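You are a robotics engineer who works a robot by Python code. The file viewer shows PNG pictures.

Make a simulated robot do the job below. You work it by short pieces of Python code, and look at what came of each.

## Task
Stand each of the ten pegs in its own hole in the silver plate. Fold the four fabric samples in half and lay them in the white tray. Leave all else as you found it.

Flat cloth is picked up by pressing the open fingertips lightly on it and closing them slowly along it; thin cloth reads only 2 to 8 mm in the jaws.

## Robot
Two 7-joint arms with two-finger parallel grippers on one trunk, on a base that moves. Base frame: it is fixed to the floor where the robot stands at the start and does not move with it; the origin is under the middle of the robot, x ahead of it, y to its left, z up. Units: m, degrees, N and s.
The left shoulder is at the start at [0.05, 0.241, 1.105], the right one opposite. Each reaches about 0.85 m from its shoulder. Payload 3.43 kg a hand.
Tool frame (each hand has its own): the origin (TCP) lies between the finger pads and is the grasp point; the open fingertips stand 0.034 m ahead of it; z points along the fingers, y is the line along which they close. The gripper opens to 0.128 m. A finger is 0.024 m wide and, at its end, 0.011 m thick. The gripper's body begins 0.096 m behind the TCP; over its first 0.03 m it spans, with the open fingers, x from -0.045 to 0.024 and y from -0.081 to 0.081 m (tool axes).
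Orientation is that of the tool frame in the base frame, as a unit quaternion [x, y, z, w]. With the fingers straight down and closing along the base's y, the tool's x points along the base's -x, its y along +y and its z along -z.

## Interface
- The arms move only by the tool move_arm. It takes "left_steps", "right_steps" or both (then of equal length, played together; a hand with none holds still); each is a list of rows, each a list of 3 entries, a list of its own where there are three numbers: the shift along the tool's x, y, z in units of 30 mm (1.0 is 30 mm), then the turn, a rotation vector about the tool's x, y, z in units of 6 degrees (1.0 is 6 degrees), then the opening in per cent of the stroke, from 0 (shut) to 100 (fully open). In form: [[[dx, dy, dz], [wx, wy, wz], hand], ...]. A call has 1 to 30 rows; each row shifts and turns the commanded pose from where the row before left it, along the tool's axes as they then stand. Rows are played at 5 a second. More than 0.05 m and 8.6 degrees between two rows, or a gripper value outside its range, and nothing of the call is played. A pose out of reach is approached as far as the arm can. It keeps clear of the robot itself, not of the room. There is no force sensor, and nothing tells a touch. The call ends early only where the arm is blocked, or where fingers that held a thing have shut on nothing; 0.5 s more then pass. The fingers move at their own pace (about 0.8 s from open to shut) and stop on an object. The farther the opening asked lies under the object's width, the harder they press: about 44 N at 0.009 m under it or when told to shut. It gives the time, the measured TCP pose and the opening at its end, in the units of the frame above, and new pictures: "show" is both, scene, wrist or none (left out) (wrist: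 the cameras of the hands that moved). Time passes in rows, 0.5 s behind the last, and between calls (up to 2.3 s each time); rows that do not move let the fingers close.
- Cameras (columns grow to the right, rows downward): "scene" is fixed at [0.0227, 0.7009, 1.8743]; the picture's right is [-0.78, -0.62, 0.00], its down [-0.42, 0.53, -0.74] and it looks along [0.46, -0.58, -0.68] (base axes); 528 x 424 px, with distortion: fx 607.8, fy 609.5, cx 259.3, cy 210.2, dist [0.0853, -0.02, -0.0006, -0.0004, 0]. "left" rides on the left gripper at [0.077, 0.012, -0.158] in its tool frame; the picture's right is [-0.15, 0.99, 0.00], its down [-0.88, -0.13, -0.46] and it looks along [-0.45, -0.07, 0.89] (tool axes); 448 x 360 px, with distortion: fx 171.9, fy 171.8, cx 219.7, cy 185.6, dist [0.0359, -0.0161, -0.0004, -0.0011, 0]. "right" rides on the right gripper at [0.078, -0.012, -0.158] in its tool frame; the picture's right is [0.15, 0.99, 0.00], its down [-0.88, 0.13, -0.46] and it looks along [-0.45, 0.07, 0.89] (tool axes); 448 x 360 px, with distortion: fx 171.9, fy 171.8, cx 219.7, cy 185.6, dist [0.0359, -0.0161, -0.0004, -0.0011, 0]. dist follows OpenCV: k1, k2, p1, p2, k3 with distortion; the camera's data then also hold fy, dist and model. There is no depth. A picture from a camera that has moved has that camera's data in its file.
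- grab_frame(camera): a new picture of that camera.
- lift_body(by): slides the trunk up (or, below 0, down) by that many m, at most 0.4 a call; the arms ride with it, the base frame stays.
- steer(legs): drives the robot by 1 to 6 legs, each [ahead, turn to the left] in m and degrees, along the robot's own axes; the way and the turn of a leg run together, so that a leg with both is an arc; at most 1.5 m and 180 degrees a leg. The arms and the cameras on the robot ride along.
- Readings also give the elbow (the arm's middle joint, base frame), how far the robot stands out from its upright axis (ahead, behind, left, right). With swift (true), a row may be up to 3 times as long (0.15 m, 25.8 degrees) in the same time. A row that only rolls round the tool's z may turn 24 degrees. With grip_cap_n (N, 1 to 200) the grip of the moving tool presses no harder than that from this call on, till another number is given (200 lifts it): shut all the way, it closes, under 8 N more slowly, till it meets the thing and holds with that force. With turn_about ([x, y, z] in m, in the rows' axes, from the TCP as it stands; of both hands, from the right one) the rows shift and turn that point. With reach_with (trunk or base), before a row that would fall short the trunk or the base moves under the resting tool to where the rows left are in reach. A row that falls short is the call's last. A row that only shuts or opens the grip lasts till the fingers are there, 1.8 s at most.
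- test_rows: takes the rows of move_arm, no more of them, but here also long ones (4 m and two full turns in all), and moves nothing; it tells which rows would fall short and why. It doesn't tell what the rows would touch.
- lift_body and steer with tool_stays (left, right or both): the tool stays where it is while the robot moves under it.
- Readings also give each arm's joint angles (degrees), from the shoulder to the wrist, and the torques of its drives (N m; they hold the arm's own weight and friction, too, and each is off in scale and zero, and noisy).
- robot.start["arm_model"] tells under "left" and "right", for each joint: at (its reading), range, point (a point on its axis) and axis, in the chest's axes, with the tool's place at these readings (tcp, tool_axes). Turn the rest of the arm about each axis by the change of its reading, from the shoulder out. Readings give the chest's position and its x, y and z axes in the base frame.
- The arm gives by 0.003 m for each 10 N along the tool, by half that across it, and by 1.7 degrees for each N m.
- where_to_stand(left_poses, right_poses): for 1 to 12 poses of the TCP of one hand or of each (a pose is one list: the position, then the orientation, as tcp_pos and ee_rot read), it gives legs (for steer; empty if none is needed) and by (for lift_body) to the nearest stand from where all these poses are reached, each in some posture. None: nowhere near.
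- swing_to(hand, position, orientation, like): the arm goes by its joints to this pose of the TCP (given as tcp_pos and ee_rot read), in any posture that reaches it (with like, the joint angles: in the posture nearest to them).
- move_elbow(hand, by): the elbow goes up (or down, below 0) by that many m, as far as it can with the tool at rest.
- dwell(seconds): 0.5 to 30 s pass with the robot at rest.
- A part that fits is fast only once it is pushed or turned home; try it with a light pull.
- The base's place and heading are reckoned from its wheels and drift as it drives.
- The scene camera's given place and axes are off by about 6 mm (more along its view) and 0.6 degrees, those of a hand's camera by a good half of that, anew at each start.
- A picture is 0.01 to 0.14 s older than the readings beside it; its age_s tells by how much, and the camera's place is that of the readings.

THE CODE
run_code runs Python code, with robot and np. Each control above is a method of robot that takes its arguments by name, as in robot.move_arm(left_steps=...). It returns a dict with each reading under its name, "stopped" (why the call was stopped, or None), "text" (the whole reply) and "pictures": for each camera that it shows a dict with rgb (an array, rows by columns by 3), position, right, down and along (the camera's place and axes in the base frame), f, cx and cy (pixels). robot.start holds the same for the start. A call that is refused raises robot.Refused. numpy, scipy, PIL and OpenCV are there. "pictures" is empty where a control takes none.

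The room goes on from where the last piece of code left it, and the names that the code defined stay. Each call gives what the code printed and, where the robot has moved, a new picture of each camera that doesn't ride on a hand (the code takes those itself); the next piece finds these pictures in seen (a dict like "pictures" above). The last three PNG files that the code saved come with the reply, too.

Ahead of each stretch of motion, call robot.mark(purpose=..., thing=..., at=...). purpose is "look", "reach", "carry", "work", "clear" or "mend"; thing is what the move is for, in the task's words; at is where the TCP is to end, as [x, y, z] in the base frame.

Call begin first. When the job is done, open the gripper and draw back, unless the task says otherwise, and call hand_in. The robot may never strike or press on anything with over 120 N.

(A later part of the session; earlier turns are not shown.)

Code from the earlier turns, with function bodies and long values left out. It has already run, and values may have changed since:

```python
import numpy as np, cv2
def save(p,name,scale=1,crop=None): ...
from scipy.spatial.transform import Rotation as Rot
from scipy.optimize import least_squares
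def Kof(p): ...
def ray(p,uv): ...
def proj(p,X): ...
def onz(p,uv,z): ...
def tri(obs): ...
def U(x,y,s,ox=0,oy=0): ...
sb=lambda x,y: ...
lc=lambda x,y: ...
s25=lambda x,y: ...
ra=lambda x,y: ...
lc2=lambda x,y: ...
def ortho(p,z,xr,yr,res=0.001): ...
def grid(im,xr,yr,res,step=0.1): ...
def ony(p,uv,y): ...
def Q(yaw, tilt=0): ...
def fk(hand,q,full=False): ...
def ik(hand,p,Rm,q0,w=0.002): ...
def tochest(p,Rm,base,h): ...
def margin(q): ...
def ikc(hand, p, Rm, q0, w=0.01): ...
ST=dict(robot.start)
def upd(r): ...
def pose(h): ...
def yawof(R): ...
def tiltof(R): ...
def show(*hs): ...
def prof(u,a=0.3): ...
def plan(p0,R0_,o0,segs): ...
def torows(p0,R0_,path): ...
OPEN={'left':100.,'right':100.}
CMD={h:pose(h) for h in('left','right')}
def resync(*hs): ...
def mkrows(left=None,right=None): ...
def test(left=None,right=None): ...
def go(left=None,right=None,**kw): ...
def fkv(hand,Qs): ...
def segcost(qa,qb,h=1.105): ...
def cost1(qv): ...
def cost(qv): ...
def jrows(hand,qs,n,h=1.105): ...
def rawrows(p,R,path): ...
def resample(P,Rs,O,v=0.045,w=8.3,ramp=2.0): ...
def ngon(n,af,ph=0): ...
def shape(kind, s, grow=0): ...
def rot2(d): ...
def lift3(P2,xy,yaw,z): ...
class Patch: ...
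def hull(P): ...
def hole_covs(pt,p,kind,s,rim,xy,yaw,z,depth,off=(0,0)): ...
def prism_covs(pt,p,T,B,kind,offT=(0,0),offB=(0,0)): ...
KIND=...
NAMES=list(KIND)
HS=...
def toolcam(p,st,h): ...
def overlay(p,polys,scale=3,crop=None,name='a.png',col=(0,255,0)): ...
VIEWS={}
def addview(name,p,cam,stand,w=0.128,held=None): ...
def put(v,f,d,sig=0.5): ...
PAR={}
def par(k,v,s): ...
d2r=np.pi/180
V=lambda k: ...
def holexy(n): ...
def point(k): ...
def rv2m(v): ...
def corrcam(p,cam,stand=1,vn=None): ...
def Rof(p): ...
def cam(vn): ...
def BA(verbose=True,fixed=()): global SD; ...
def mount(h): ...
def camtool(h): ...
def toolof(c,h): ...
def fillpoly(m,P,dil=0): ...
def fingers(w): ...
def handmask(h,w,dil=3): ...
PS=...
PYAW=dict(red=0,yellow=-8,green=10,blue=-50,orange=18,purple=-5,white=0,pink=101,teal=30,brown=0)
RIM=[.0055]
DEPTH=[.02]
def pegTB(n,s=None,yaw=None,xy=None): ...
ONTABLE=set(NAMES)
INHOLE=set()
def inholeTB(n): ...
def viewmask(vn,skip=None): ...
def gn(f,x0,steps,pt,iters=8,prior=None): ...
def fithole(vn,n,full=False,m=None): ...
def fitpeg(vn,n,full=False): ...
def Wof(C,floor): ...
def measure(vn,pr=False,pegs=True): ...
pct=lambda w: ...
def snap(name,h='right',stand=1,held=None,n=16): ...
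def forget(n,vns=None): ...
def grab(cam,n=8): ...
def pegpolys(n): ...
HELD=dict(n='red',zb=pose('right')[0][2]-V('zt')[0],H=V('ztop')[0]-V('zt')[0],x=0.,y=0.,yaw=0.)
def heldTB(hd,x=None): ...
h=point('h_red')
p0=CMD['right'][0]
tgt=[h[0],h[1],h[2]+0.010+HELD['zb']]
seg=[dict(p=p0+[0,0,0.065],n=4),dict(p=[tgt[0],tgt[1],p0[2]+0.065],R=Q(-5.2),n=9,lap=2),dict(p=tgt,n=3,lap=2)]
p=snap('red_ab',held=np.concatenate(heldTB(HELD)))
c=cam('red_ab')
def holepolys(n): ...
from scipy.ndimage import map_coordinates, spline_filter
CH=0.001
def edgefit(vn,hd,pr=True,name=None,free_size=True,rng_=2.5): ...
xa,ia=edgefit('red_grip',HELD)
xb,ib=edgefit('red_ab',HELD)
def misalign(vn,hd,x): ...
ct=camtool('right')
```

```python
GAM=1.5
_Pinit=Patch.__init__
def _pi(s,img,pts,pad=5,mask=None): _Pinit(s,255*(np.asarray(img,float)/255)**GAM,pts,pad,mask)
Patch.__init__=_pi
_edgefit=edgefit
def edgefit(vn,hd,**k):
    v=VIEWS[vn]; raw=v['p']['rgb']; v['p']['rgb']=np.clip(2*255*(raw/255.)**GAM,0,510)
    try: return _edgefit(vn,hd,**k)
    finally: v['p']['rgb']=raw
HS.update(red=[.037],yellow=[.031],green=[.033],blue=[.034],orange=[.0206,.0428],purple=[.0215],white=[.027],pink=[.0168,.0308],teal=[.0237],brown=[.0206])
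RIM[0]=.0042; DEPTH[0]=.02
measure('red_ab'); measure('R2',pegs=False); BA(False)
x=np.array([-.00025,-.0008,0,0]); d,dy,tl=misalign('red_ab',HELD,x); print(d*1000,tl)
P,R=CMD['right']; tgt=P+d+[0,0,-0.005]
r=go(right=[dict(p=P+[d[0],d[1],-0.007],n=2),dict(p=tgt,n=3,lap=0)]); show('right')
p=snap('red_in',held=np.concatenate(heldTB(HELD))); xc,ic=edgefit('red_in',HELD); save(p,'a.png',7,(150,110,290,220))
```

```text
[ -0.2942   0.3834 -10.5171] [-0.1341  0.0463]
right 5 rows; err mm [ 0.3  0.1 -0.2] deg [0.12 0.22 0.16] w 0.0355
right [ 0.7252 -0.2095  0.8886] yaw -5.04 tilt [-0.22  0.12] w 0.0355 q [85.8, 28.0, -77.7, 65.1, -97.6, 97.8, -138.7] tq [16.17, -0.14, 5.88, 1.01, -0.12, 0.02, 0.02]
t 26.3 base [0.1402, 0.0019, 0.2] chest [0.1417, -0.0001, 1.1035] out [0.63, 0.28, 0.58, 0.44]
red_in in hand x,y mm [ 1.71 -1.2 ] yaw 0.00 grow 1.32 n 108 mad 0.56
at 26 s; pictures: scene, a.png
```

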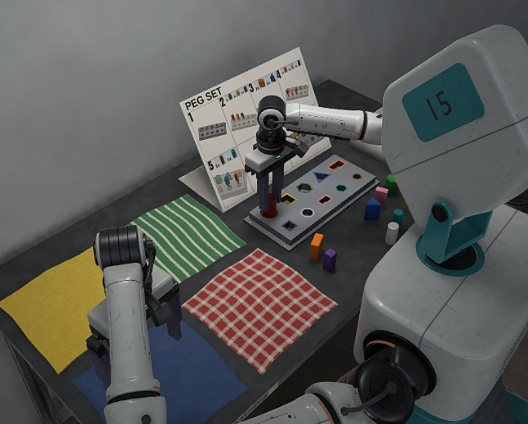

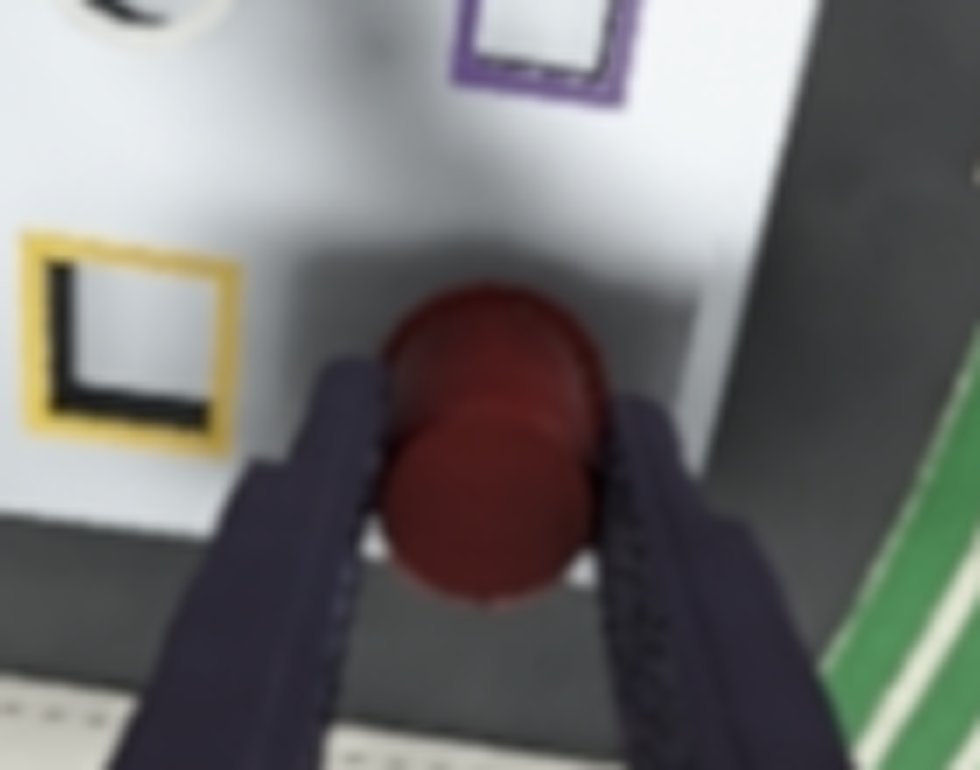

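```python
measure('red_in')
P,R=CMD['right']
r=go(right=[dict(p=P+[0,0,-0.0162],n=4)]); show('right')
p=snap('red_seat',held=np.concatenate(heldTB(HELD))); save(p,'a.png',7,(150,110,290,220))
print(VIEWS['red_seat']['p']['rgb'][190:202,219].T,VIEWS['red_in']['p']['rgb'][190:202,219].T)
```

```text
right 4 rows; err mm [0.4 0.3 2.1] deg [0.12 0.11 0.16] w 0.0355
right [ 0.7253 -0.2093  0.8747] yaw -5.04 tilt [-0.11  0.12] w 0.0355 q [84.5, 28.0, -78.1, 65.1, -98.2, 96.4, -138.7] tq [14.46, -0.5, 4.98, 0.72, -0.06, -0.12, -0.04]
t 27.3 base [0.1402, 0.0019, 0.1] chest [0.1414, 0.0, 1.1036] out [0.63, 0.28, 0.58, 0.44]
[[67 67 67 66 65 69 77 78 75 73 73 73]
 [28 28 28 28 30 40 58 69 73 74 75 76]
 [27 27 27 27 28 39 57 69 73 74 75 76]] [[68 68 68 67 65 69 76 77 75 73 73 74]
 [27 27 28 27 29 40 57 68 72 74 75 76]
 [26 26 26 26 28 39 57 68 72 74 75 76]]
at 27 s; pictures: scene, a.png
```

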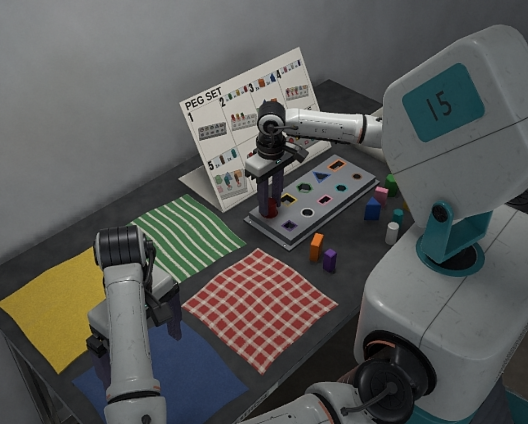

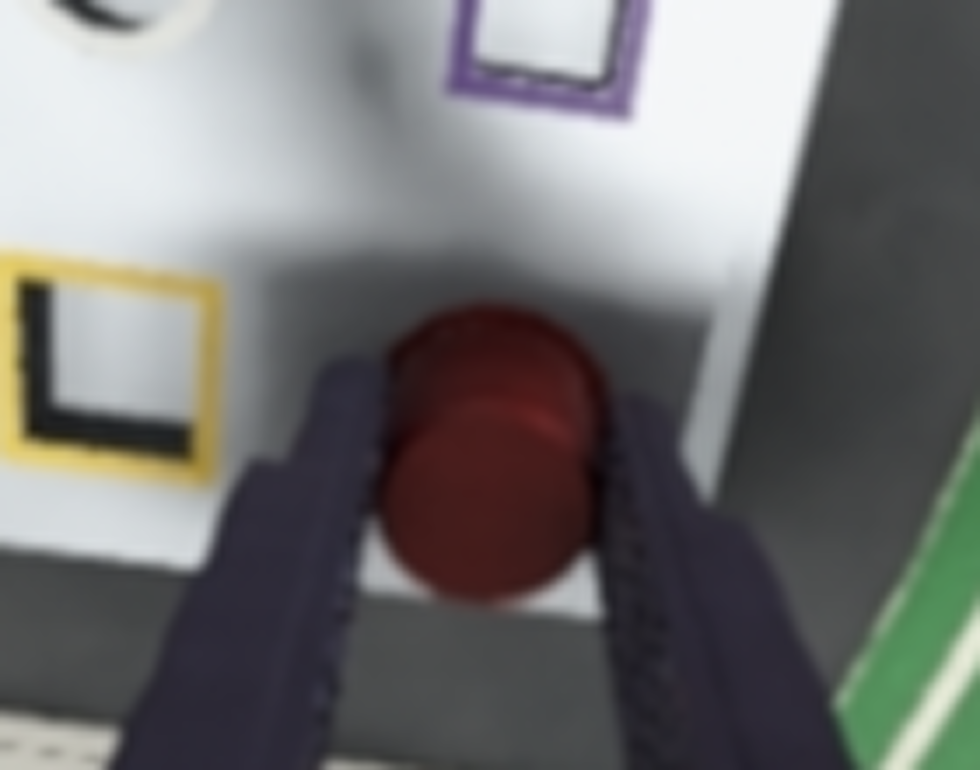

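```python
def sdf_prism(X,n,xy,yaw,z1):
    P=shape(KIND[n],PS[n]); L=(X[:,:2]-xy)@rot2(yaw); E=np.roll(P,-1,0)-P; N=np.c_[E[:,1],-E[:,0]]; N/=np.linalg.norm(N,axis=1,keepdims=True)
    d=(L@N.T-(N*P).sum(1)).max(1); dz=X[:,2]-z1
    return np.where((d>0)&(dz>0),np.hypot(d,dz),np.maximum(d,dz))
def handpts(w):
    pts=[]
    for sg in(-1,1):
        for z in np.arange(.034,-.03,-.006):
            th=.011 if z>.008 else .019
            for x in np.linspace(-.012,.012,5):
                for y in(0,th/2,th): pts.append([x,sg*(w/2+y),z])
    return np.array(pts)
def clearance(segs,hd=None,skip=(),w=None,h='right',upto=None):
    path=plan(*CMD[h],OPEN[h],segs); full=[(CMD[h][0],CMD[h][1],OPEN[h])]+path; out={}
    for (p0,R0_,o0),(p1,R1_,o1) in zip(full[:-1],full[1:]):
        for s in(.33,.66,1):
            p=p0+(p1-p0)*s; R=R0_*Rot.from_rotvec((R0_.inv()*R1_).as_rotvec()*s); ww=w or max((o0+(o1-o0)*s)*.00128,0.015)
            X=handpts(ww)
            if hd: T,B=heldTB(hd); X=np.r_[X,B,(B+np.roll(B,1,0))/2,(T+B)/2]
            X=R.apply(X)+p
            for n in (ONTABLE|INHOLE)-set(skip):
                d=sdf_prism(X,n,*((V('p_'+n),PYAW[n],.8605) if n in ONTABLE else (holexy(n),V('plate')[2],.8685))).min(); out[n]=min(out.get(n,1),d)
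    return {k:round(v*1000,1) for k,v in out.items() if v<0.025}
def yawseg(y):
    d=y-YAW['right']; return d
YAW={'right':-5.2,'left':0.}
def gw(n,across=0): return PS[n][across]
def segs_hover(n,yaw,prev=None,extra=0.022,across=0,zt=0.925):
    P,R=CMD['right']; t=point('t_'+n); segs=[]; dy=yaw-yawof(R); dy=dy-360*np.round((dy-(yaw-YAW['right']))/360)
    if prev: segs+=[dict(o=pct(ST['right_width']+0.014),n=1),dict(p=[P[0],P[1],zt],n=4,a=0.25)]
    dist=np.linalg.norm(t[:2]-P[:2]); nn=int(np.ceil(max(dist/0.044,abs(dy)/8.2,1.5)/0.7))
    segs+=[dict(p=[t[0],t[1],zt],dyaw=dy,o=pct(gw(n,across)+extra),n=nn,lap=1 if prev else 0),dict(p=[t[0],t[1],0.860+0.047],n=3,lap=2)]
    return segs
def to_hover(n,yaw,prev=None,**k):
    if prev: INHOLE.add(prev)
    segs=segs_hover(n,yaw,prev,**k); cl=clearance(segs[1:] if prev else segs,skip=[prev] if prev else [],w=gw(n,k.get('across',0))+k.get('extra',.022)); print('clear',cl)
    assert min(cl.values(),default=99)>4
    tr=test(right=segs); assert tr['text'].startswith('every')
    t=point('t_'+n)
    if prev:
        P=CMD['right'][0]; robot.mark(purpose='clear',thing=prev+' peg',at=[P[0],P[1],0.925])
        go(right=[dict(o=segs[0]['o'],n=1)]); segs=segs[1:]
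    robot.mark(purpose='reach',thing=n+' peg',at=[t[0],t[1],0.867])
    go(right=segs); YAW['right']=yaw; show('right')
    vn=n+'_hov'; snap(vn,stand=STAND[0]); measure(vn); BA(False)
    o=fitpeg(vn,n); print('fit',o[0].round(2) if o else None,'e',o[2] if o else None,'at',point('t_'+n),'yaws',[(k,round(v['yaws'][n][0],1),round(v['yaws'][n][1],1)) for k,v in VIEWS.items() if n in v.get('yaws',{})])
    overlay(cam(vn),sum([pegpolys(m) for m in ONTABLE if np.linalg.norm(V('p_'+m)-t[:2])<.2],[]),5,(110,90,330,240),'a.png')
STAND=[1]
OPEN['right']=pct(0.0355)
to_hover('yellow',-9.2,'red')
```

```text
clear {'yellow': np.float64(16.6)}
18 rows; every row is in reach
right 1 rows; err mm [ 0.3  0.3 -0.3] deg [0.01 0.23 0.04] w 0.0491
right 17 rows; err mm [0.4 0.2 0.1] deg [ 0.21 -0.25  0.02] w 0.0523
right [ 0.4668 -0.4813  0.9071] yaw -9.18 tilt [0.25 0.21] w 0.0523 q [77.9, 96.8, -71.5, 113.7, -86.0, 95.2, -153.5] tq [4.37, 2.48, 6.06, -0.46, -0.05, -0.03, -0.1]
t 31.8 base [0.1402, 0.0019, 0.2] chest [0.1417, -0.0001, 1.1035] out [0.45, 0.28, 0.58, 0.61]
fit [-0.03 -0.16  0.1   0.73 -9.4 ] e 7.347478151224372 at [ 0.4662 -0.4817  0.8591] yaws [('S', np.float64(-9.2), np.float64(0.9)), ('R2', np.float64(-9.1), np.float64(0.3)), ('red_hov', np.float64(-9.4), np.float64(0.3)), ('red_hov2', np.float64(-9.1), np.float64(0.2)), ('red_grip', np.float64(-9.1), np.float64(0.2)), ('yellow_hov', np.float64(-9.3), np.float64(0.5))]
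at 32 s; pictures: scene, a.png
```

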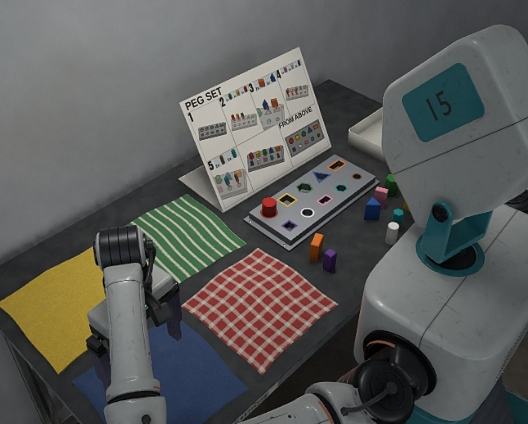

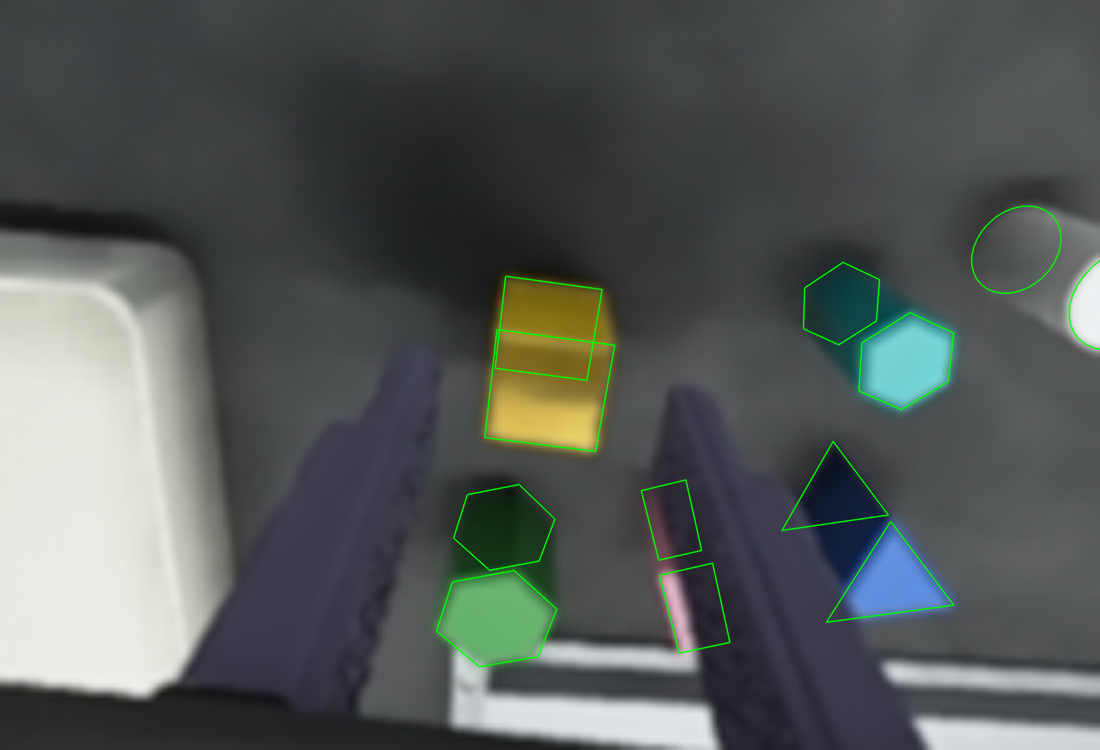

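```python
YB=-0.0008
def pick(n,phi=90):
    global HELD
    t=point('t_'+n); P,R=CMD['right']; xy=t[:2]-R.apply([0,YB,0])[:2]
    segs=[dict(p=[xy[0],xy[1],0.8665],n=4)]; cl=clearance(segs); print('clear',cl); assert min(cl.values(),default=99)>3
    go(right=segs+[dict(o=0,n=1)],grip_cap_n=20); show('right')
    ONTABLE.discard(n)
    HELD=dict(n=n,zb=pose('right')[0][2]-V('zt')[0],H=V('ztop')[0]-V('zt')[0],x=0.,y=YB,yaw=float(phi),z0=pose('right')[0][2])
    snap(n+'_grip',stand=STAND[0],held=np.concatenate(heldTB(HELD))); x,im=edgefit(n+'_grip',HELD); HELD['xg']=x; HELD['img']=im
    return ST['right_width']
def carry(yaw,zc=0.945):
    n=HELD['n']; h=point('h_'+n); P,R=CMD['right']; dy=yaw-YAW['right']; Rn=Rot.from_euler('z',dy,degrees=True)*R
    xy=h[:2]-Rn.apply([HELD['xg'][0],HELD['xg'][1],0])[:2]; zt=h[2]+0.009+HELD['zb']
    nn=int(np.ceil(max(np.linalg.norm(xy-P[:2])/0.044,abs(dy)/8.2)/0.7))
    for lap in(3,2,1,0):
        segs=[dict(p=[P[0],P[1],zc],n=5),dict(p=[xy[0],xy[1],zc],dyaw=dy,n=nn,lap=lap),dict(p=[xy[0],xy[1],zt],n=4,lap=min(lap,2))]
        cl=clearance(segs,HELD,w=ST['right_width'])
        if min(cl.values(),default=99)>9: break
    print('lap',lap,'clear',cl); assert min(cl.values(),default=99)>4
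    assert test(right=segs)['text'].startswith('every')
    robot.mark(purpose='carry',thing=n+' peg to its hole',at=[xy[0],xy[1],HELD['z0']+0.008])
    go(right=segs); YAW['right']=yaw; show('right'); look_ab()
def look_ab(suffix='_ab'):
    n=HELD['n']; vn=n+suffix; snap(vn,stand=STAND[0],held=np.concatenate(heldTB(HELD))); measure(vn); BA(False); HELD['vn']=vn
    print('holes seen',[k for k in VIEWS[vn]['obs']],'view corr',(V('v_'+vn)[:3]*1000).round(2),(V('v_'+vn)[3:]/d2r).round(2))
    x,im=edgefit(vn,HELD); HELD['xa']=x
    for xx in(HELD['xg'],x): d,dy,tl=misalign(vn,HELD,xx); print('to go mm',(d*1000).round(2),'dyaw %.2f'%dy,'tilt',tl.round(2))
    save(np.hstack([HELD['img'],im]),'b.png'); ct=camtool('right')
    overlay(cam(vn),sum([holepolys(m) for m in NAMES if np.linalg.norm(holexy(m)-holexy(n))<.15],[])+[proj(ct,P) for P in heldTB(HELD,[x[0],x[1],x[2],HELD['zb']])],6,(120,90,320,230),'a.png')
w=pick('yellow')
if abs(w-0.030)<0.003: carry(-5.2)
```

```text
clear {'yellow': np.float64(10.2)}
right 5 rows; err mm [-0.  -0.3  0.2] deg [ 0.11 -0.12  0.02] w 0.0293
right [ 0.4663 -0.4812  0.8667] yaw -9.18 tilt [0.12 0.11] w 0.0293 q [73.8, 97.2, -75.4, 114.3, -88.7, 87.6, -153.6] tq [4.7, 2.71, 6.44, -0.25, -0.02, 0.04, -0.01]
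t 34.7 base [0.1402, 0.0019, 0.2] chest [0.1416, -0.0001, 1.1035] out [0.45, 0.28, 0.58, 0.61]
yellow_grip in hand x,y mm [-0.44 -0.75] yaw 89.50 grow 0.34 n 116 mad 0.20
lap 3 clear {'blue': np.float64(22.8), 'red': np.float64(24.0), 'pink': np.float64(20.4)}
15 rows; every row is in reach
right 15 rows; err mm [1.  0.2 0.2] deg [-0.23 -0.1   0.04] w 0.0293
right [ 0.7195 -0.2765  0.9034] yaw -5.16 tilt [ 0.1  -0.23] w 0.0293 q [85.0, 35.8, -74.3, 67.3, -99.0, 100.2, -144.7] tq [15.19, 0.35, 5.78, 0.47, 0.0, 0.0, -0.11]
t 38.1 base [0.1402, 0.0019, 0.2] chest [0.1417, -0.0001, 1.1067] out [0.62, 0.28, 0.58, 0.48]
holes seen ['h_green', 'h_blue', 'h_orange', 't_orange', 'h_purple', 'h_white', 'h_pink', 'h_teal', 'h_brown'] view corr [-0.04  0.03 -0.05] [-0.03  0.03  0.02]
yellow_ab in hand x,y mm [ 0.38 -1.35] yaw 89.68 grow -0.31 n 108 mad 0.11
to go mm [-0.95 -0.17 -9.06] dyaw -0.60 tilt [ 0.05 -0.22]
to go mm [-0.08  0.36 -9.06] dyaw -0.42 tilt [ 0.05 -0.22]
at 38 s; pictures: scene, b.png, a.png
```

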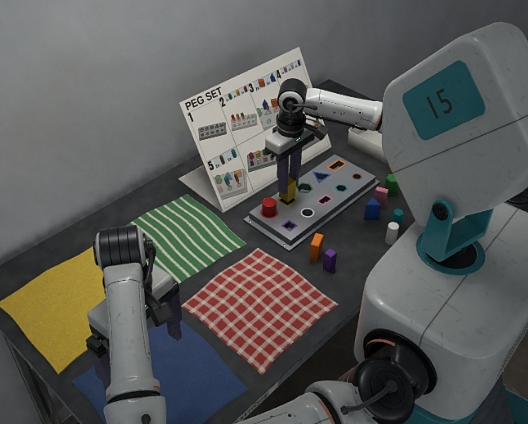

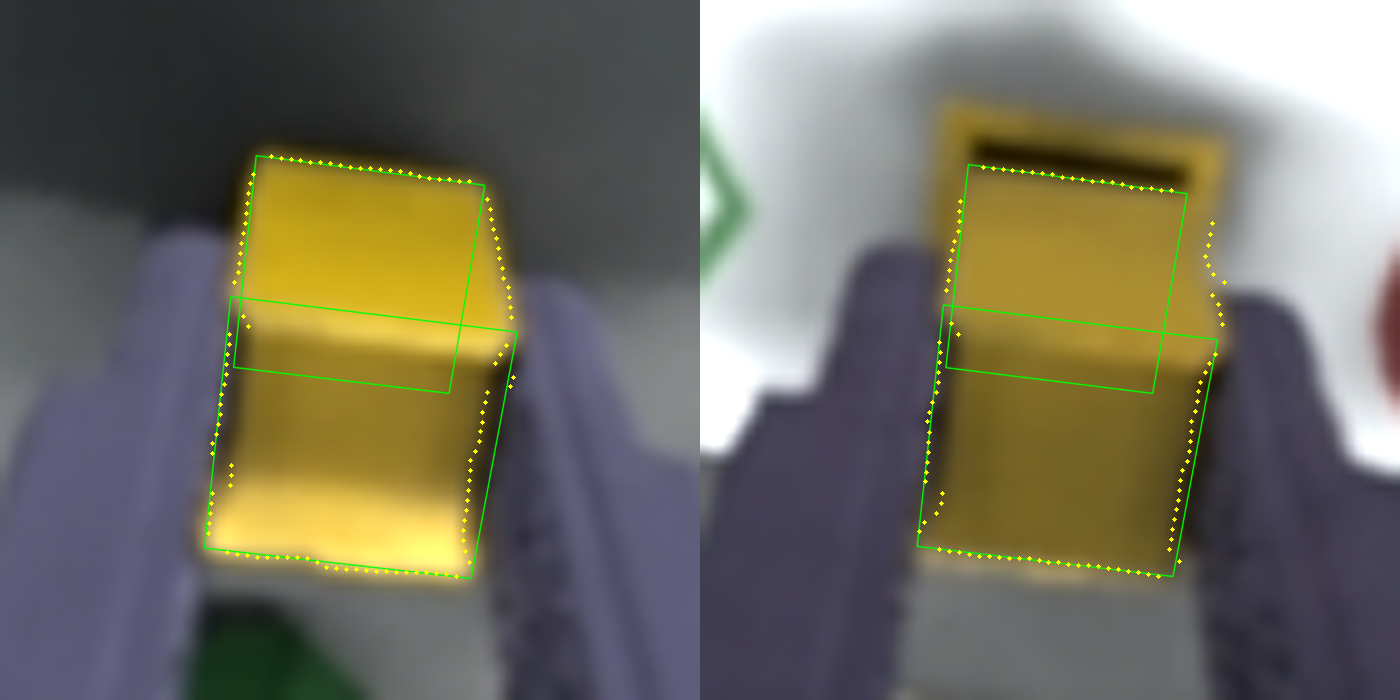

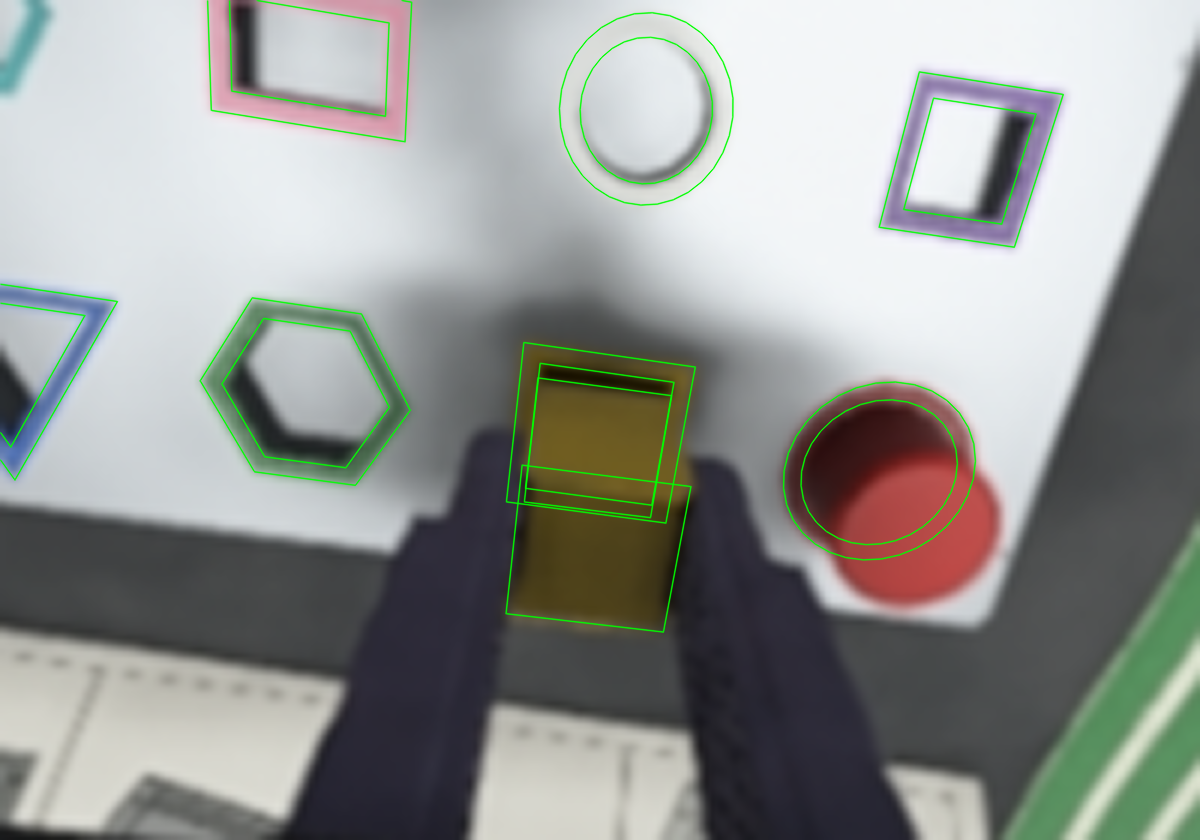

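```python
def insert(x=None,ky=0.5):
    n=HELD['n']; vn=HELD['vn']
    if x is None:
        x=(HELD['xg']+HELD['xa'])/2; x[1]=(x[1]+YB)/2; x[2]=HELD['yaw']+(x[2]-HELD['yaw'])*ky
    HELD['xu']=x
    d,dy,tl=misalign(vn,HELD,x); print('use',x,'to go',(d*1000).round(2),round(dy,2))
    P,R=CMD['right']; dy=0 if KIND[n]=='cyl' else dy; tq0=np.array(ST['right_joint torques'])
    go(right=[dict(p=P+[d[0],d[1],d[2]+0.003],dyaw=dy,n=2),dict(p=P+d+[0,0,-0.005],n=3)]); YAW['right']+=dy
    e=pose('right')[0]-CMD['right'][0]; print('dtorque',np.array(ST['right_joint torques'])-tq0)
    if e[2]>0.0012: print('NOT IN'); p=snap(n+'_stuck',stand=STAND[0],held=np.concatenate(heldTB(HELD))); save(p,'a.png',7,(150,110,290,220)); return False
    return seat()
def seat():
    n=HELD['n']; P,R=CMD['right']; go(right=[dict(p=[P[0],P[1],HELD['z0']+0.008-0.0015],n=4)]); show('right')
    dz=pose('right')[0][2]-HELD['z0']; print('above pick level mm',round(dz*1000,1))
    p=snap(n+'_seat',stand=STAND[0],held=np.concatenate(heldTB(HELD))); save(p,'c.png',7,(150,110,290,220))
    OPEN['right']=pct(ST['right_width'])
    return 0.0068<dz<0.0095
def seat():
    n=HELD['n']; P,R=CMD['right']; go(right=[dict(p=[P[0],P[1],HELD['z0']+0.008-0.0015],n=4)]); show('right')
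    dz=pose('right')[0][2]-HELD['z0']; print('above pick level mm',round(dz*1000,1))
    p=snap(n+'_seat',stand=STAND[0],held=np.concatenate(heldTB(HELD))); save(p,'c.png',7,(150,110,290,220))
    return 0.0068<dz<0.0095
print(insert())
print({n:[(k,round(v['yaws'][n][0],1),round(v['yaws'][n][1],1)) for k,v in VIEWS.items() if n in v.get('yaws',{})] for n in('green','blue')})
```

```text
use [-0.     -0.0009 89.7969  0.    ] to go [-0.53 -0.03 -9.06] -0.31
right 5 rows; err mm [0.4 0.2 0.1] deg [-0.23  0.01  0.35] w 0.0293
dtorque [ 0.27 -0.63 -0.16  0.19  0.05  0.04  0.01]
right 4 rows; err mm [0.4 0.5 1.5] deg [-0.12 -0.11  0.35] w 0.0293
right [ 0.7184 -0.2763  0.8747] yaw -5.16 tilt [ 0.11 -0.12] w 0.0293 q [82.2, 36.2, -75.0, 68.1, -99.9, 97.2, -144.5] tq [14.0, 0.57, 5.38, 1.0, -0.02, -0.15, -0.07]
t 40.3 base [0.1402, 0.0019, 0.1] chest [0.1415, -0.0001, 1.1068] out [0.62, 0.28, 0.58, 0.48]
above pick level mm 8.0
True
{'green': [('S', np.float64(12.6), np.float64(2.2)), ('R2', np.float64(9.9), np.float64(1.0)), ('red_hov', np.float64(10.1), np.float64(0.9)), ('red_hov2', np.float64(9.7), np.float64(0.8)), ('red_grip', np.float64(10.1), np.float64(0.8)), ('yellow_hov', np.float64(8.6), np.float64(1.3))], 'blue': [('R1', np.float64(-51.3), np.float64(0.7)), ('R2', np.float64(-52.1), np.float64(0.5)), ('red_hov', np.float64(-52.1), np.float64(0.4)), ('yellow_hov', np.float64(-52.9), np.float64(0.5))]}
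at 40 s; pictures: scene, c.png
```

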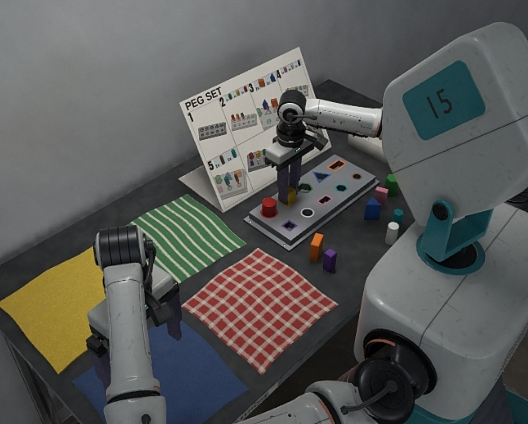

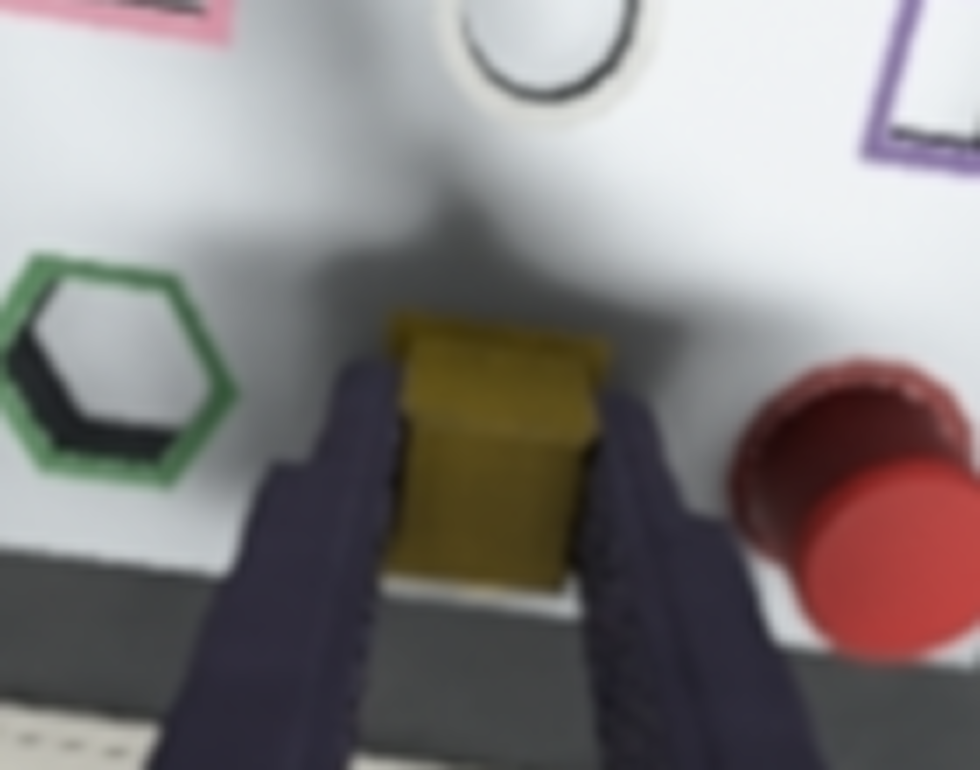

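```python
PYAW.update(green=9.8,blue=-52.2,orange=18.3,purple=-5.3,pink=104,teal=34.5)
to_hover('green',-20.2,'yellow')
```

```text
clear {'red': np.float64(5.1), 'green': np.float64(16.7), 'pink': np.float64(17.4)}
15 rows; every row is in reach
right 1 rows; err mm [0.3 0.4 0.2] deg [-0.12 -0.11 -0.22] w 0.0433
right 14 rows; err mm [0.5 0.5 0. ] deg [-0.23  0.04  0.16] w 0.053
right [ 0.5388 -0.4984  0.907 ] yaw -20.04 tilt [-0.04 -0.23] w 0.053 q [76.9, 83.4, -69.1, 97.2, -90.7, 98.1, -146.6] tq [8.05, 1.82, 6.66, -0.26, -0.03, 0.12, 0.0]
t 44.3 base [0.1402, 0.0019, 0.2] chest [0.1417, -0.0001, 1.1067] out [0.45, 0.28, 0.58, 0.6]
fit [-0.19 -1.13 -0.21  0.6   8.62] e 4.424831201550837 at [ 0.539  -0.4984  0.859 ] yaws [('S', np.float64(12.6), np.float64(2.2)), ('R2', np.float64(9.9), np.float64(1.0)), ('red_hov', np.float64(10.1), np.float64(0.9)), ('red_hov2', np.float64(9.7), np.float64(0.8)), ('red_grip', np.float64(10.1), np.float64(0.8)), ('yellow_hov', np.float64(8.6), np.float64(1.3)), ('green_hov', np.float64(8.5), np.float64(2.6))]
at 44 s; pictures: scene, a.png
```

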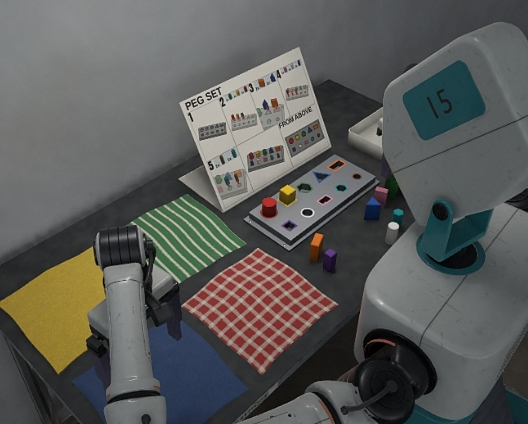

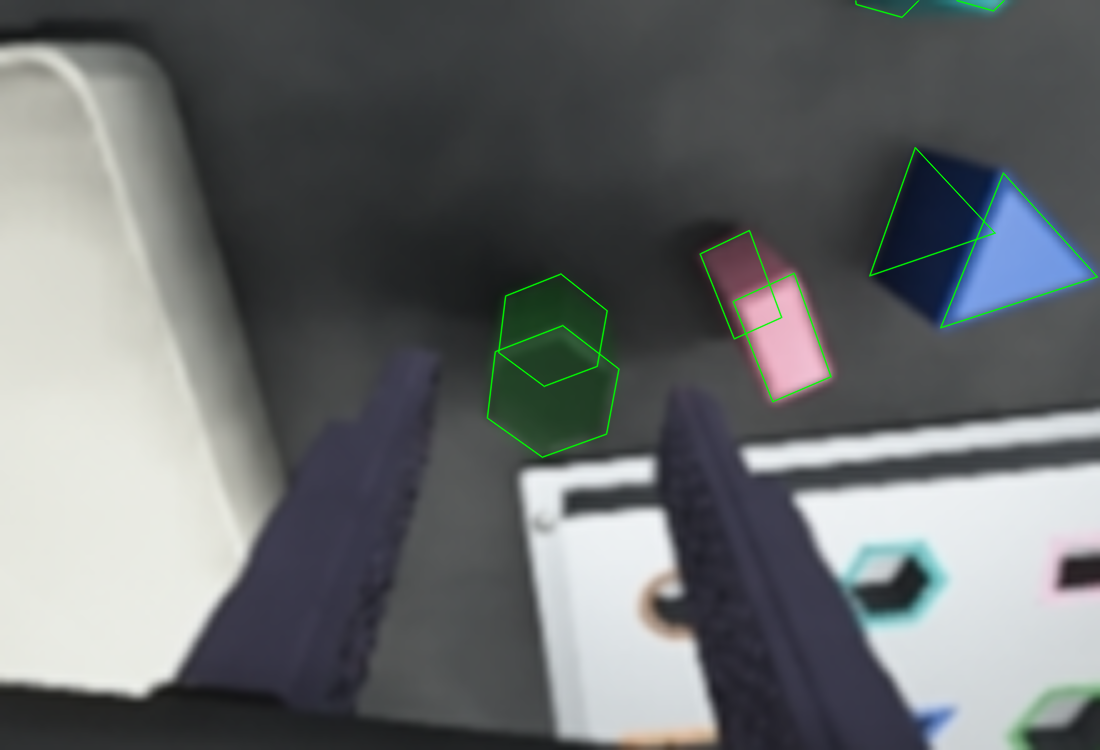

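```python
def pick(n,phi=90,yoff=0.):
    global HELD
    VIEWS[n+'_hov']['obs'].pop('t_'+n,None) if len([1 for v in VIEWS.values() if 't_'+n in v['obs']])>3 else None
    BA(False)
    t=point('t_'+n); P,R=CMD['right']; xy=t[:2]-R.apply([0,YB+yoff,0])[:2]-[.0003,.0002]
    segs=[dict(p=[xy[0],xy[1],0.8665],n=4)]; cl=clearance(segs); print('clear',cl); assert min(cl.values(),default=99)>3
    go(right=segs+[dict(o=0,n=1)],grip_cap_n=20); show('right')
    ONTABLE.discard(n)
    HELD=dict(n=n,zb=pose('right')[0][2]-V('zt')[0],H=V('ztop')[0]-V('zt')[0],x=0.,y=YB+yoff,yaw=float(phi),z0=pose('right')[0][2])
    snap(n+'_grip',stand=STAND[0],held=np.concatenate(heldTB(HELD))); measure(n+'_grip'); BA(False)
    Pt,Rt=toolof(cam(n+'_grip'),'right'); pre=Rt.T@(point('t_'+n)-Pt); print('pre-grasp place in tool mm',(pre*1000).round(2)); HELD['x']=pre[0]
    x,im=edgefit(n+'_grip',HELD); HELD['xg']=x; HELD['img']=im
    return ST['right_width']
def insert(x=None,ky=0.3):
    n=HELD['n']; vn=HELD['vn']
    if x is None:
        x=(HELD['xg']+HELD['xa'])/2; x[0]=(x[0]+HELD['x'])/2; x[1]=(x[1]+HELD['y'])/2; x[2]=HELD['yaw']+(x[2]-HELD['yaw'])*ky
    HELD['xu']=x
    d,dy,tl=misalign(vn,HELD,x); print('use',x,'to go',(d*1000).round(2),round(dy,2))
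    P,R=CMD['right']; dy=0 if KIND[n]=='cyl' else dy; tq0=np.array(ST['right_joint torques'])
    go(right=[dict(p=P+[d[0],d[1],d[2]+0.003],dyaw=dy,n=2),dict(p=P+d+[0,0,-0.005],n=3)]); YAW['right']+=dy
    e=pose('right')[0]-CMD['right'][0]; print('dtorque',np.array(ST['right_joint torques'])-tq0)
    if e[2]>0.0012: print('NOT IN'); p=snap(n+'_stuck',stand=STAND[0],held=np.concatenate(heldTB(HELD))); save(p,'a.png',7,(150,110,290,220)); return False
    return seat()
w=pick('green')
if abs(w-0.032)<0.003: carry(-35.2)
```

```text
clear {'green': np.float64(10.5), 'pink': np.float64(5.9)}
right 5 rows; err mm [0.6 0.2 0.4] deg [-0.23  0.04  0.05] w 0.0312
right [ 0.5396 -0.4977  0.8669] yaw -20.15 tilt [-0.04 -0.23] w 0.0312 q [72.4, 83.7, -71.4, 97.6, -92.0, 91.4, -146.4] tq [7.54, 2.85, 6.6, 0.06, 0.03, 0.07, -0.05]
t 47.2 base [0.1402, 0.0019, 0.2] chest [0.1416, -0.0001, 1.1067] out [0.45, 0.28, 0.58, 0.6]
pre-grasp place in tool mm [-0.27 -0.32  7.73]
green_grip in hand x,y mm [-0.44 -0.18] yaw 90.04 grow 0.23 n 99 mad 0.27
lap 3 clear {'pink': np.float64(15.6), 'yellow': np.float64(23.7)}
12 rows; every row is in reach
right 12 rows; err mm [0.1 0.1 0.5] deg [-0.11  0.03  0.18] w 0.0312
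right [ 0.7133 -0.3444  0.9042] yaw -35.02 tilt [-0.03 -0.11] w 0.0312 q [84.3, 42.5, -72.4, 66.2, -99.6, 100.8, -123.0] tq [15.6, -0.07, 5.92, 0.86, 0.03, 0.11, -0.05]
t 50.1 base [0.1402, 0.0019, 0.2] chest [0.1417, -0.0001, 1.1056] out [0.63, 0.28, 0.58, 0.5]
holes seen ['h_blue', 't_blue', 'h_orange', 'h_purple', 'h_white', 'h_pink', 't_pink', 'h_teal', 'h_brown'] view corr [-0.05 -0.18 -0.08] [-0.05  0.    0.01]
green_ab in hand x,y mm [0.49 0.62] yaw 90.98 grow 0.93 n 86 mad 0.34
to go mm [ 1.02  0.39 -9.25] dyaw -0.31 tilt [-0.01 -0.15]
to go mm [ 1.33 -0.81 -9.25] dyaw 0.63 tilt [-0.01 -0.15]
at 50 s; pictures: scene, b.png, a.png
```

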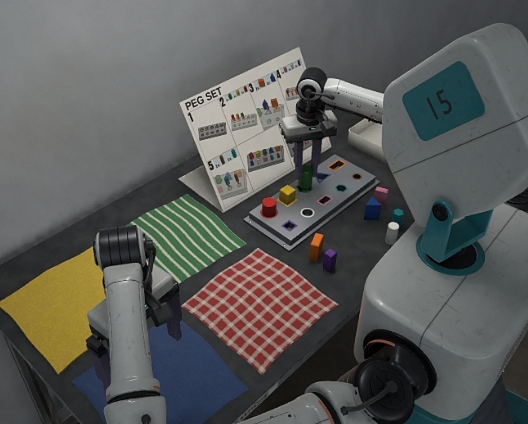

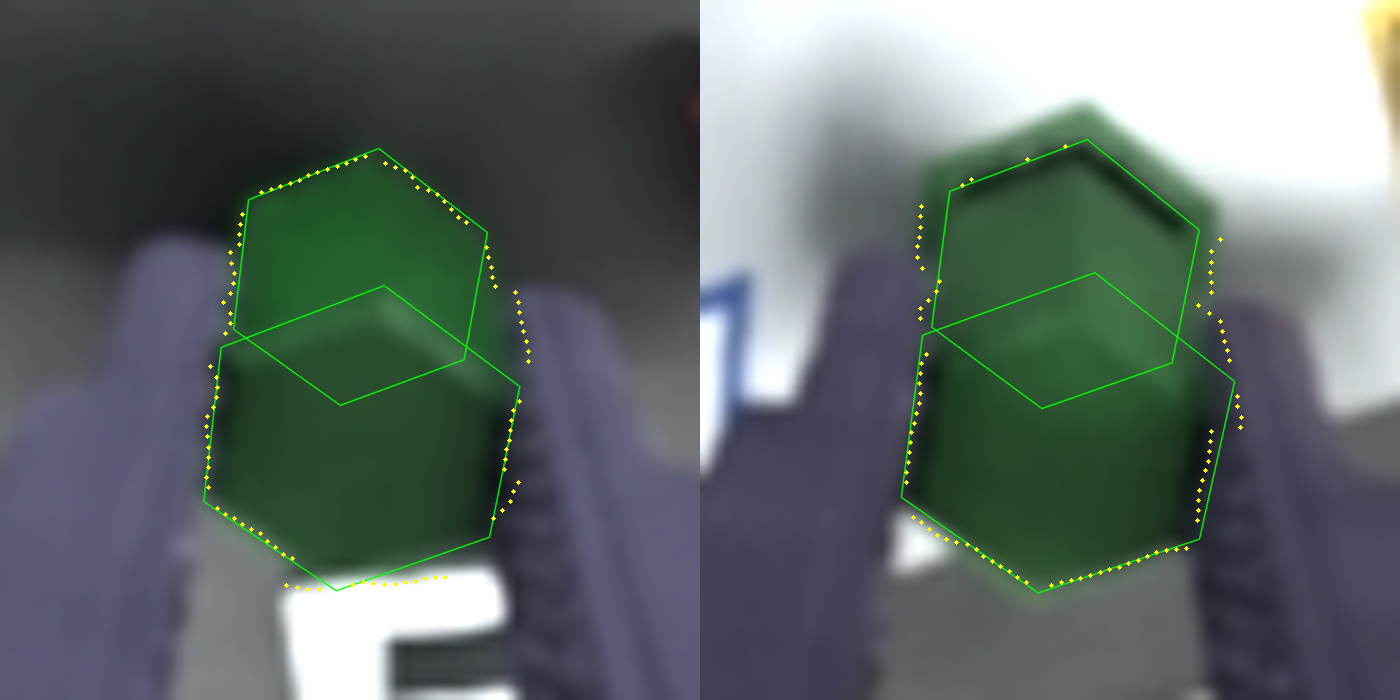

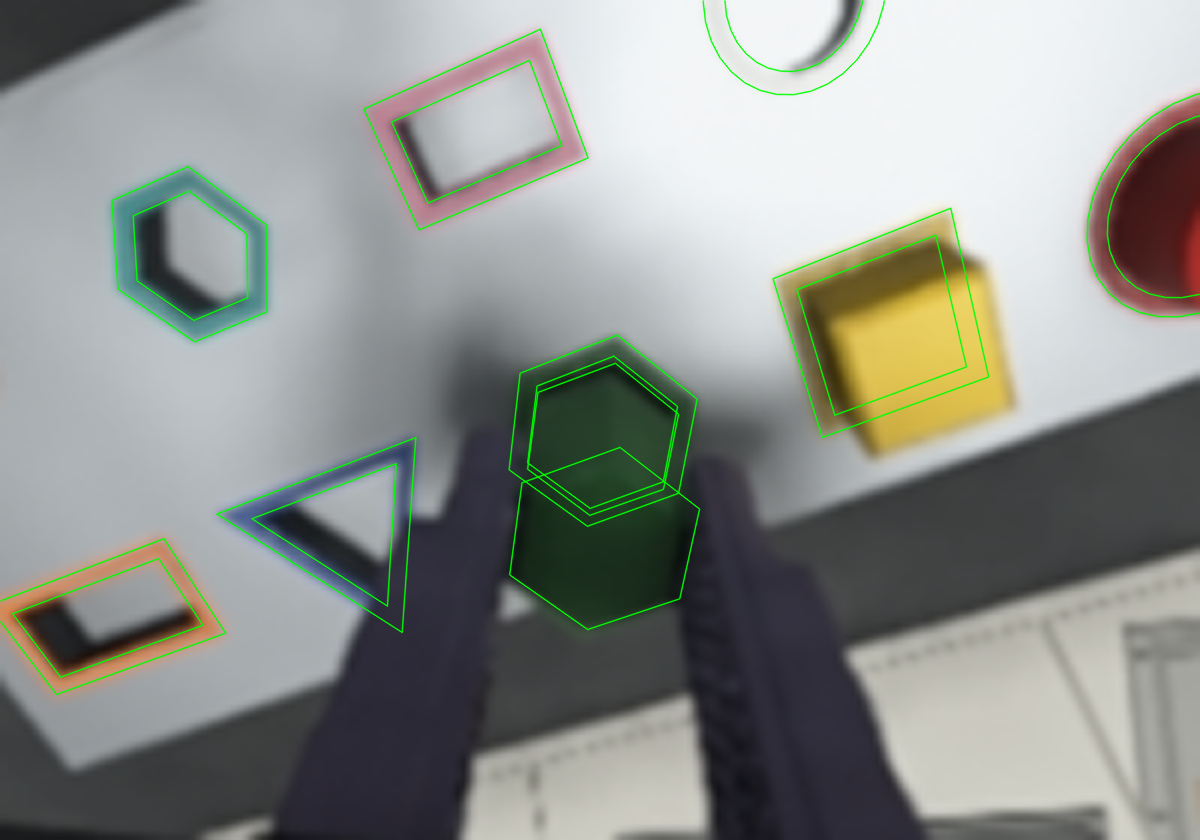

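```python
_m=V('m_right').copy(); PAR['m_right'][0]=np.r_[np.array([-0.78,-1.42,-4.57])/1000,np.array([.15,0,.33])*d2r]
_ct=camtool('right'); FC=_ct['_R'].T@(np.array([0,-0.0008,0.034])-_ct['position']); PAR['m_right'][0]=_m
def ybias(): ct=camtool('right'); return (ct['position']+ct['_R']@FC)[1]
def refit():
    global YB
    n=HELD['n']; YB=ybias(); HELD['y']=YB+HELD.get('yoff',0); HELD['zb']=toolof(cam(n+'_grip'),'right')[0][2]-V('zt')[0]; HELD['H']=V('ztop')[0]-V('zt')[0]
    Pt,Rt=toolof(cam(n+'_grip'),'right'); pre=Rt.T@(point('t_'+n)-Pt); HELD['x']=pre[0]
    print('m_right',(V('m_right')[:3]*1000).round(2),(V('m_right')[3:]/d2r).round(2),'YB %.2f'%(YB*1000),'pre',(pre*1000).round(2))
    HELD['xg'],HELD['img']=edgefit(n+'_grip',HELD,rng_=1.5); HELD['xa'],im=edgefit(HELD['vn'],HELD,rng_=1.2)
    for xx in([HELD['x'],HELD['y'],HELD['yaw']],HELD['xg'],HELD['xa']): d,dy,tl=misalign(HELD['vn'],HELD,xx); print('to go mm',(d*1000).round(2),'dyaw %.2f'%dy,'tilt',tl.round(2))
    save(np.hstack([HELD['img'],im]),'b.png')
refit()
```

```text
m_right [-0.12  0.34 -3.83] [ 0.15 -0.05  0.32] YB -0.04 pre [-1.13  0.02  7.66]
green_grip in hand x,y mm [-1.22  0.07] yaw 89.85 grow 0.11 n 78 mad 0.20
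green_ab in hand x,y mm [-1.09  0.07] yaw 89.41 grow -0.21 n 95 mad 0.20
to go mm [ 0.38  0.66 -9.46] dyaw -0.35 tilt [-0.01 -0.15]
to go mm [ 0.24  0.62 -9.46] dyaw -0.50 tilt [-0.01 -0.15]
to go mm [ 0.35  0.55 -9.46] dyaw -0.95 tilt [-0.01 -0.15]
at 50 s; pictures: b.png
```

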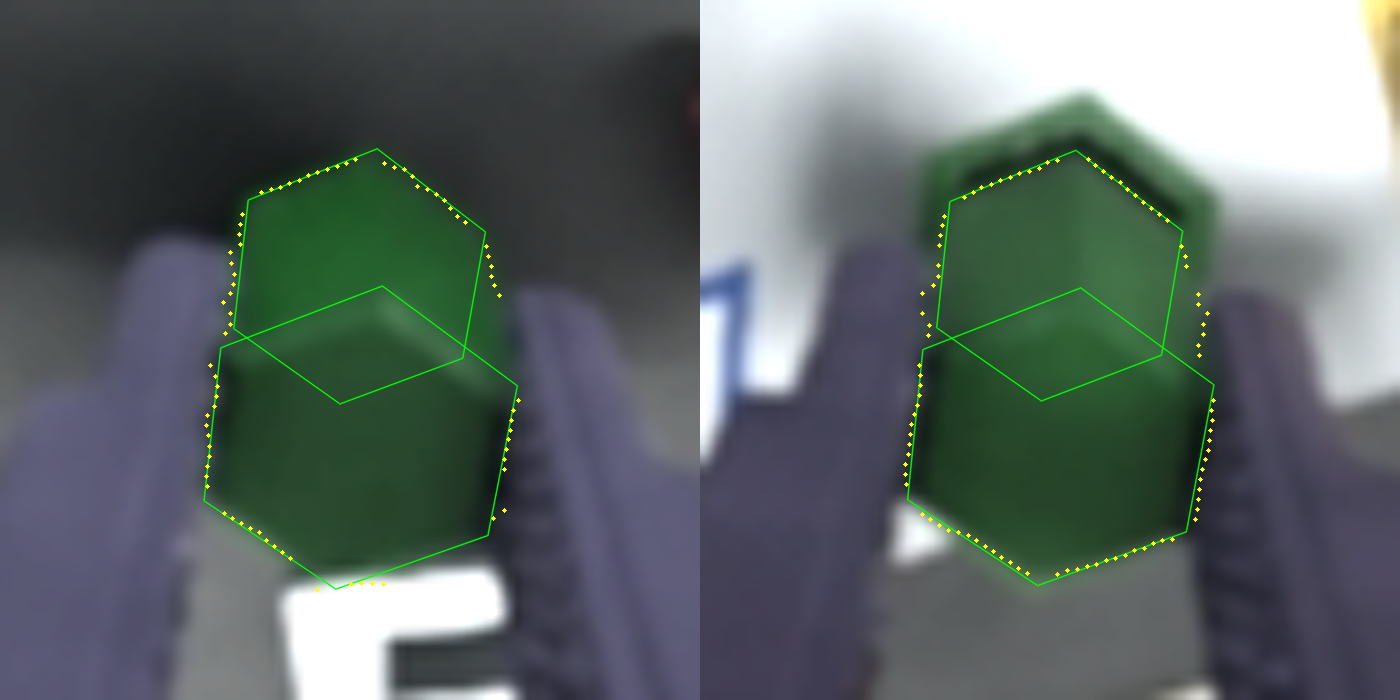

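```python
def look_ab(suffix='_ab'):
    n=HELD['n']; vn=n+suffix; snap(vn,stand=STAND[0],held=np.concatenate(heldTB(HELD))); measure(vn); BA(False); HELD['vn']=vn
    print('holes seen',[k for k in VIEWS[vn]['obs']],'view corr',(V('v_'+vn)[:3]*1000).round(2),(V('v_'+vn)[3:]/d2r).round(2))
    refit(); x=HELD['xa']; ct=camtool('right')
    overlay(cam(vn),sum([holepolys(m) for m in NAMES if np.linalg.norm(holexy(m)-holexy(n))<.15],[])+[proj(ct,P) for P in heldTB(HELD,[x[0],x[1],x[2],HELD['zb']])],6,(120,90,320,230),'a.png')
def segs_hover(n,yaw,prev=None,extra=0.022,across=0,zt=0.925,yoff=0.):
    P,R=CMD['right']; t=point('t_'+n)-Q(yaw).apply([0,yoff,0]); segs=[]; dy=yaw-yawof(R); dy=dy-360*np.round((dy-(yaw-YAW['right']))/360)
    if prev: segs+=[dict(o=pct(ST['right_width']+0.013),n=1),dict(p=[P[0],P[1],zt],n=4,a=0.25)]
    dist=np.linalg.norm(t[:2]-P[:2]); nn=int(np.ceil(max(dist/0.044,abs(dy)/8.2,1.5)/0.7))
    segs+=[dict(p=[t[0],t[1],zt],dyaw=dy,o=pct(gw(n,across)+extra),n=nn,lap=1 if prev else 0),dict(p=[t[0],t[1],0.860+0.047],n=3,lap=2)]
    return segs
if insert():
    to_hover('blue',-22.2,'green',yoff=-0.0054,extra=0.016)
```

```text
use [-0.0011  0.     89.8883 -0.0001] to go [ 0.34  0.62 -9.46] -0.46
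right 5 rows; err mm [0.7 0.5 0.4] deg [-0.11  0.04  0.14] w 0.0312
dtorque [-0.54  1.09 -0.15  0.44 -0.03 -0.12  0.02]
right 4 rows; err mm [ 0.3 -0.1  1.4] deg [0.   0.   0.28] w 0.0312
right [ 0.7138 -0.344   0.8748] yaw -35.38 tilt [0. 0.] w 0.0312 q [81.4, 42.7, -73.1, 66.4, -100.4, 97.5, -122.5] tq [14.32, 0.73, 5.49, 0.99, 0.07, 0.07, -0.04]
t 52.6 base [0.1402, 0.0019, 0.1] chest [0.1415, 0.0, 1.1056] out [0.63, 0.28, 0.58, 0.5]
above pick level mm 7.9
clear {'blue': np.float64(13.1), 'pink': np.float64(20.9), 'yellow': np.float64(10.0)}
11 rows; every row is in reach
right 1 rows; err mm [ 0.2 -0.2  0.2] deg [0.   0.   0.14] w 0.0445
right 10 rows; err mm [ 0.  -0.2  0.4] deg [-0.09  0.13 -0.06] w 0.0472
right [ 0.5324 -0.3781  0.9074] yaw -22.26 tilt [-0.13 -0.09] w 0.0472 q [76.5, 76.0, -67.4, 113.1, -89.3, 100.0, -121.3] tq [8.05, 1.16, 5.93, -0.16, -0.05, 0.01, 0.0]
t 55.9 base [0.1402, 0.0019, 0.2] chest [0.1416, -0.0001, 1.1056] out [0.45, 0.28, 0.58, 0.6]
fit [  0.07  -0.1    0.24   1.07 -50.04] e 4.637359029285097 at [ 0.5306 -0.3828  0.8589] yaws [('R1', np.float64(-51.3), np.float64(0.7)), ('R2', np.float64(-52.1), np.float64(0.5)), ('red_hov', np.float64(-52.1), np.float64(0.4)), ('yellow_hov', np.float64(-52.9), np.float64(0.5)), ('green_hov', np.float64(-52.3), np.float64(0.2)), ('green_grip', np.float64(-52.3), np.float64(0.2)), ('green_ab', np.float64(-51.9), np.float64(0.2)), ('blue_hov', np.float64(-50.1), np.float64(0.9))]
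at 56 s; pictures: scene, c.png, a.png
```

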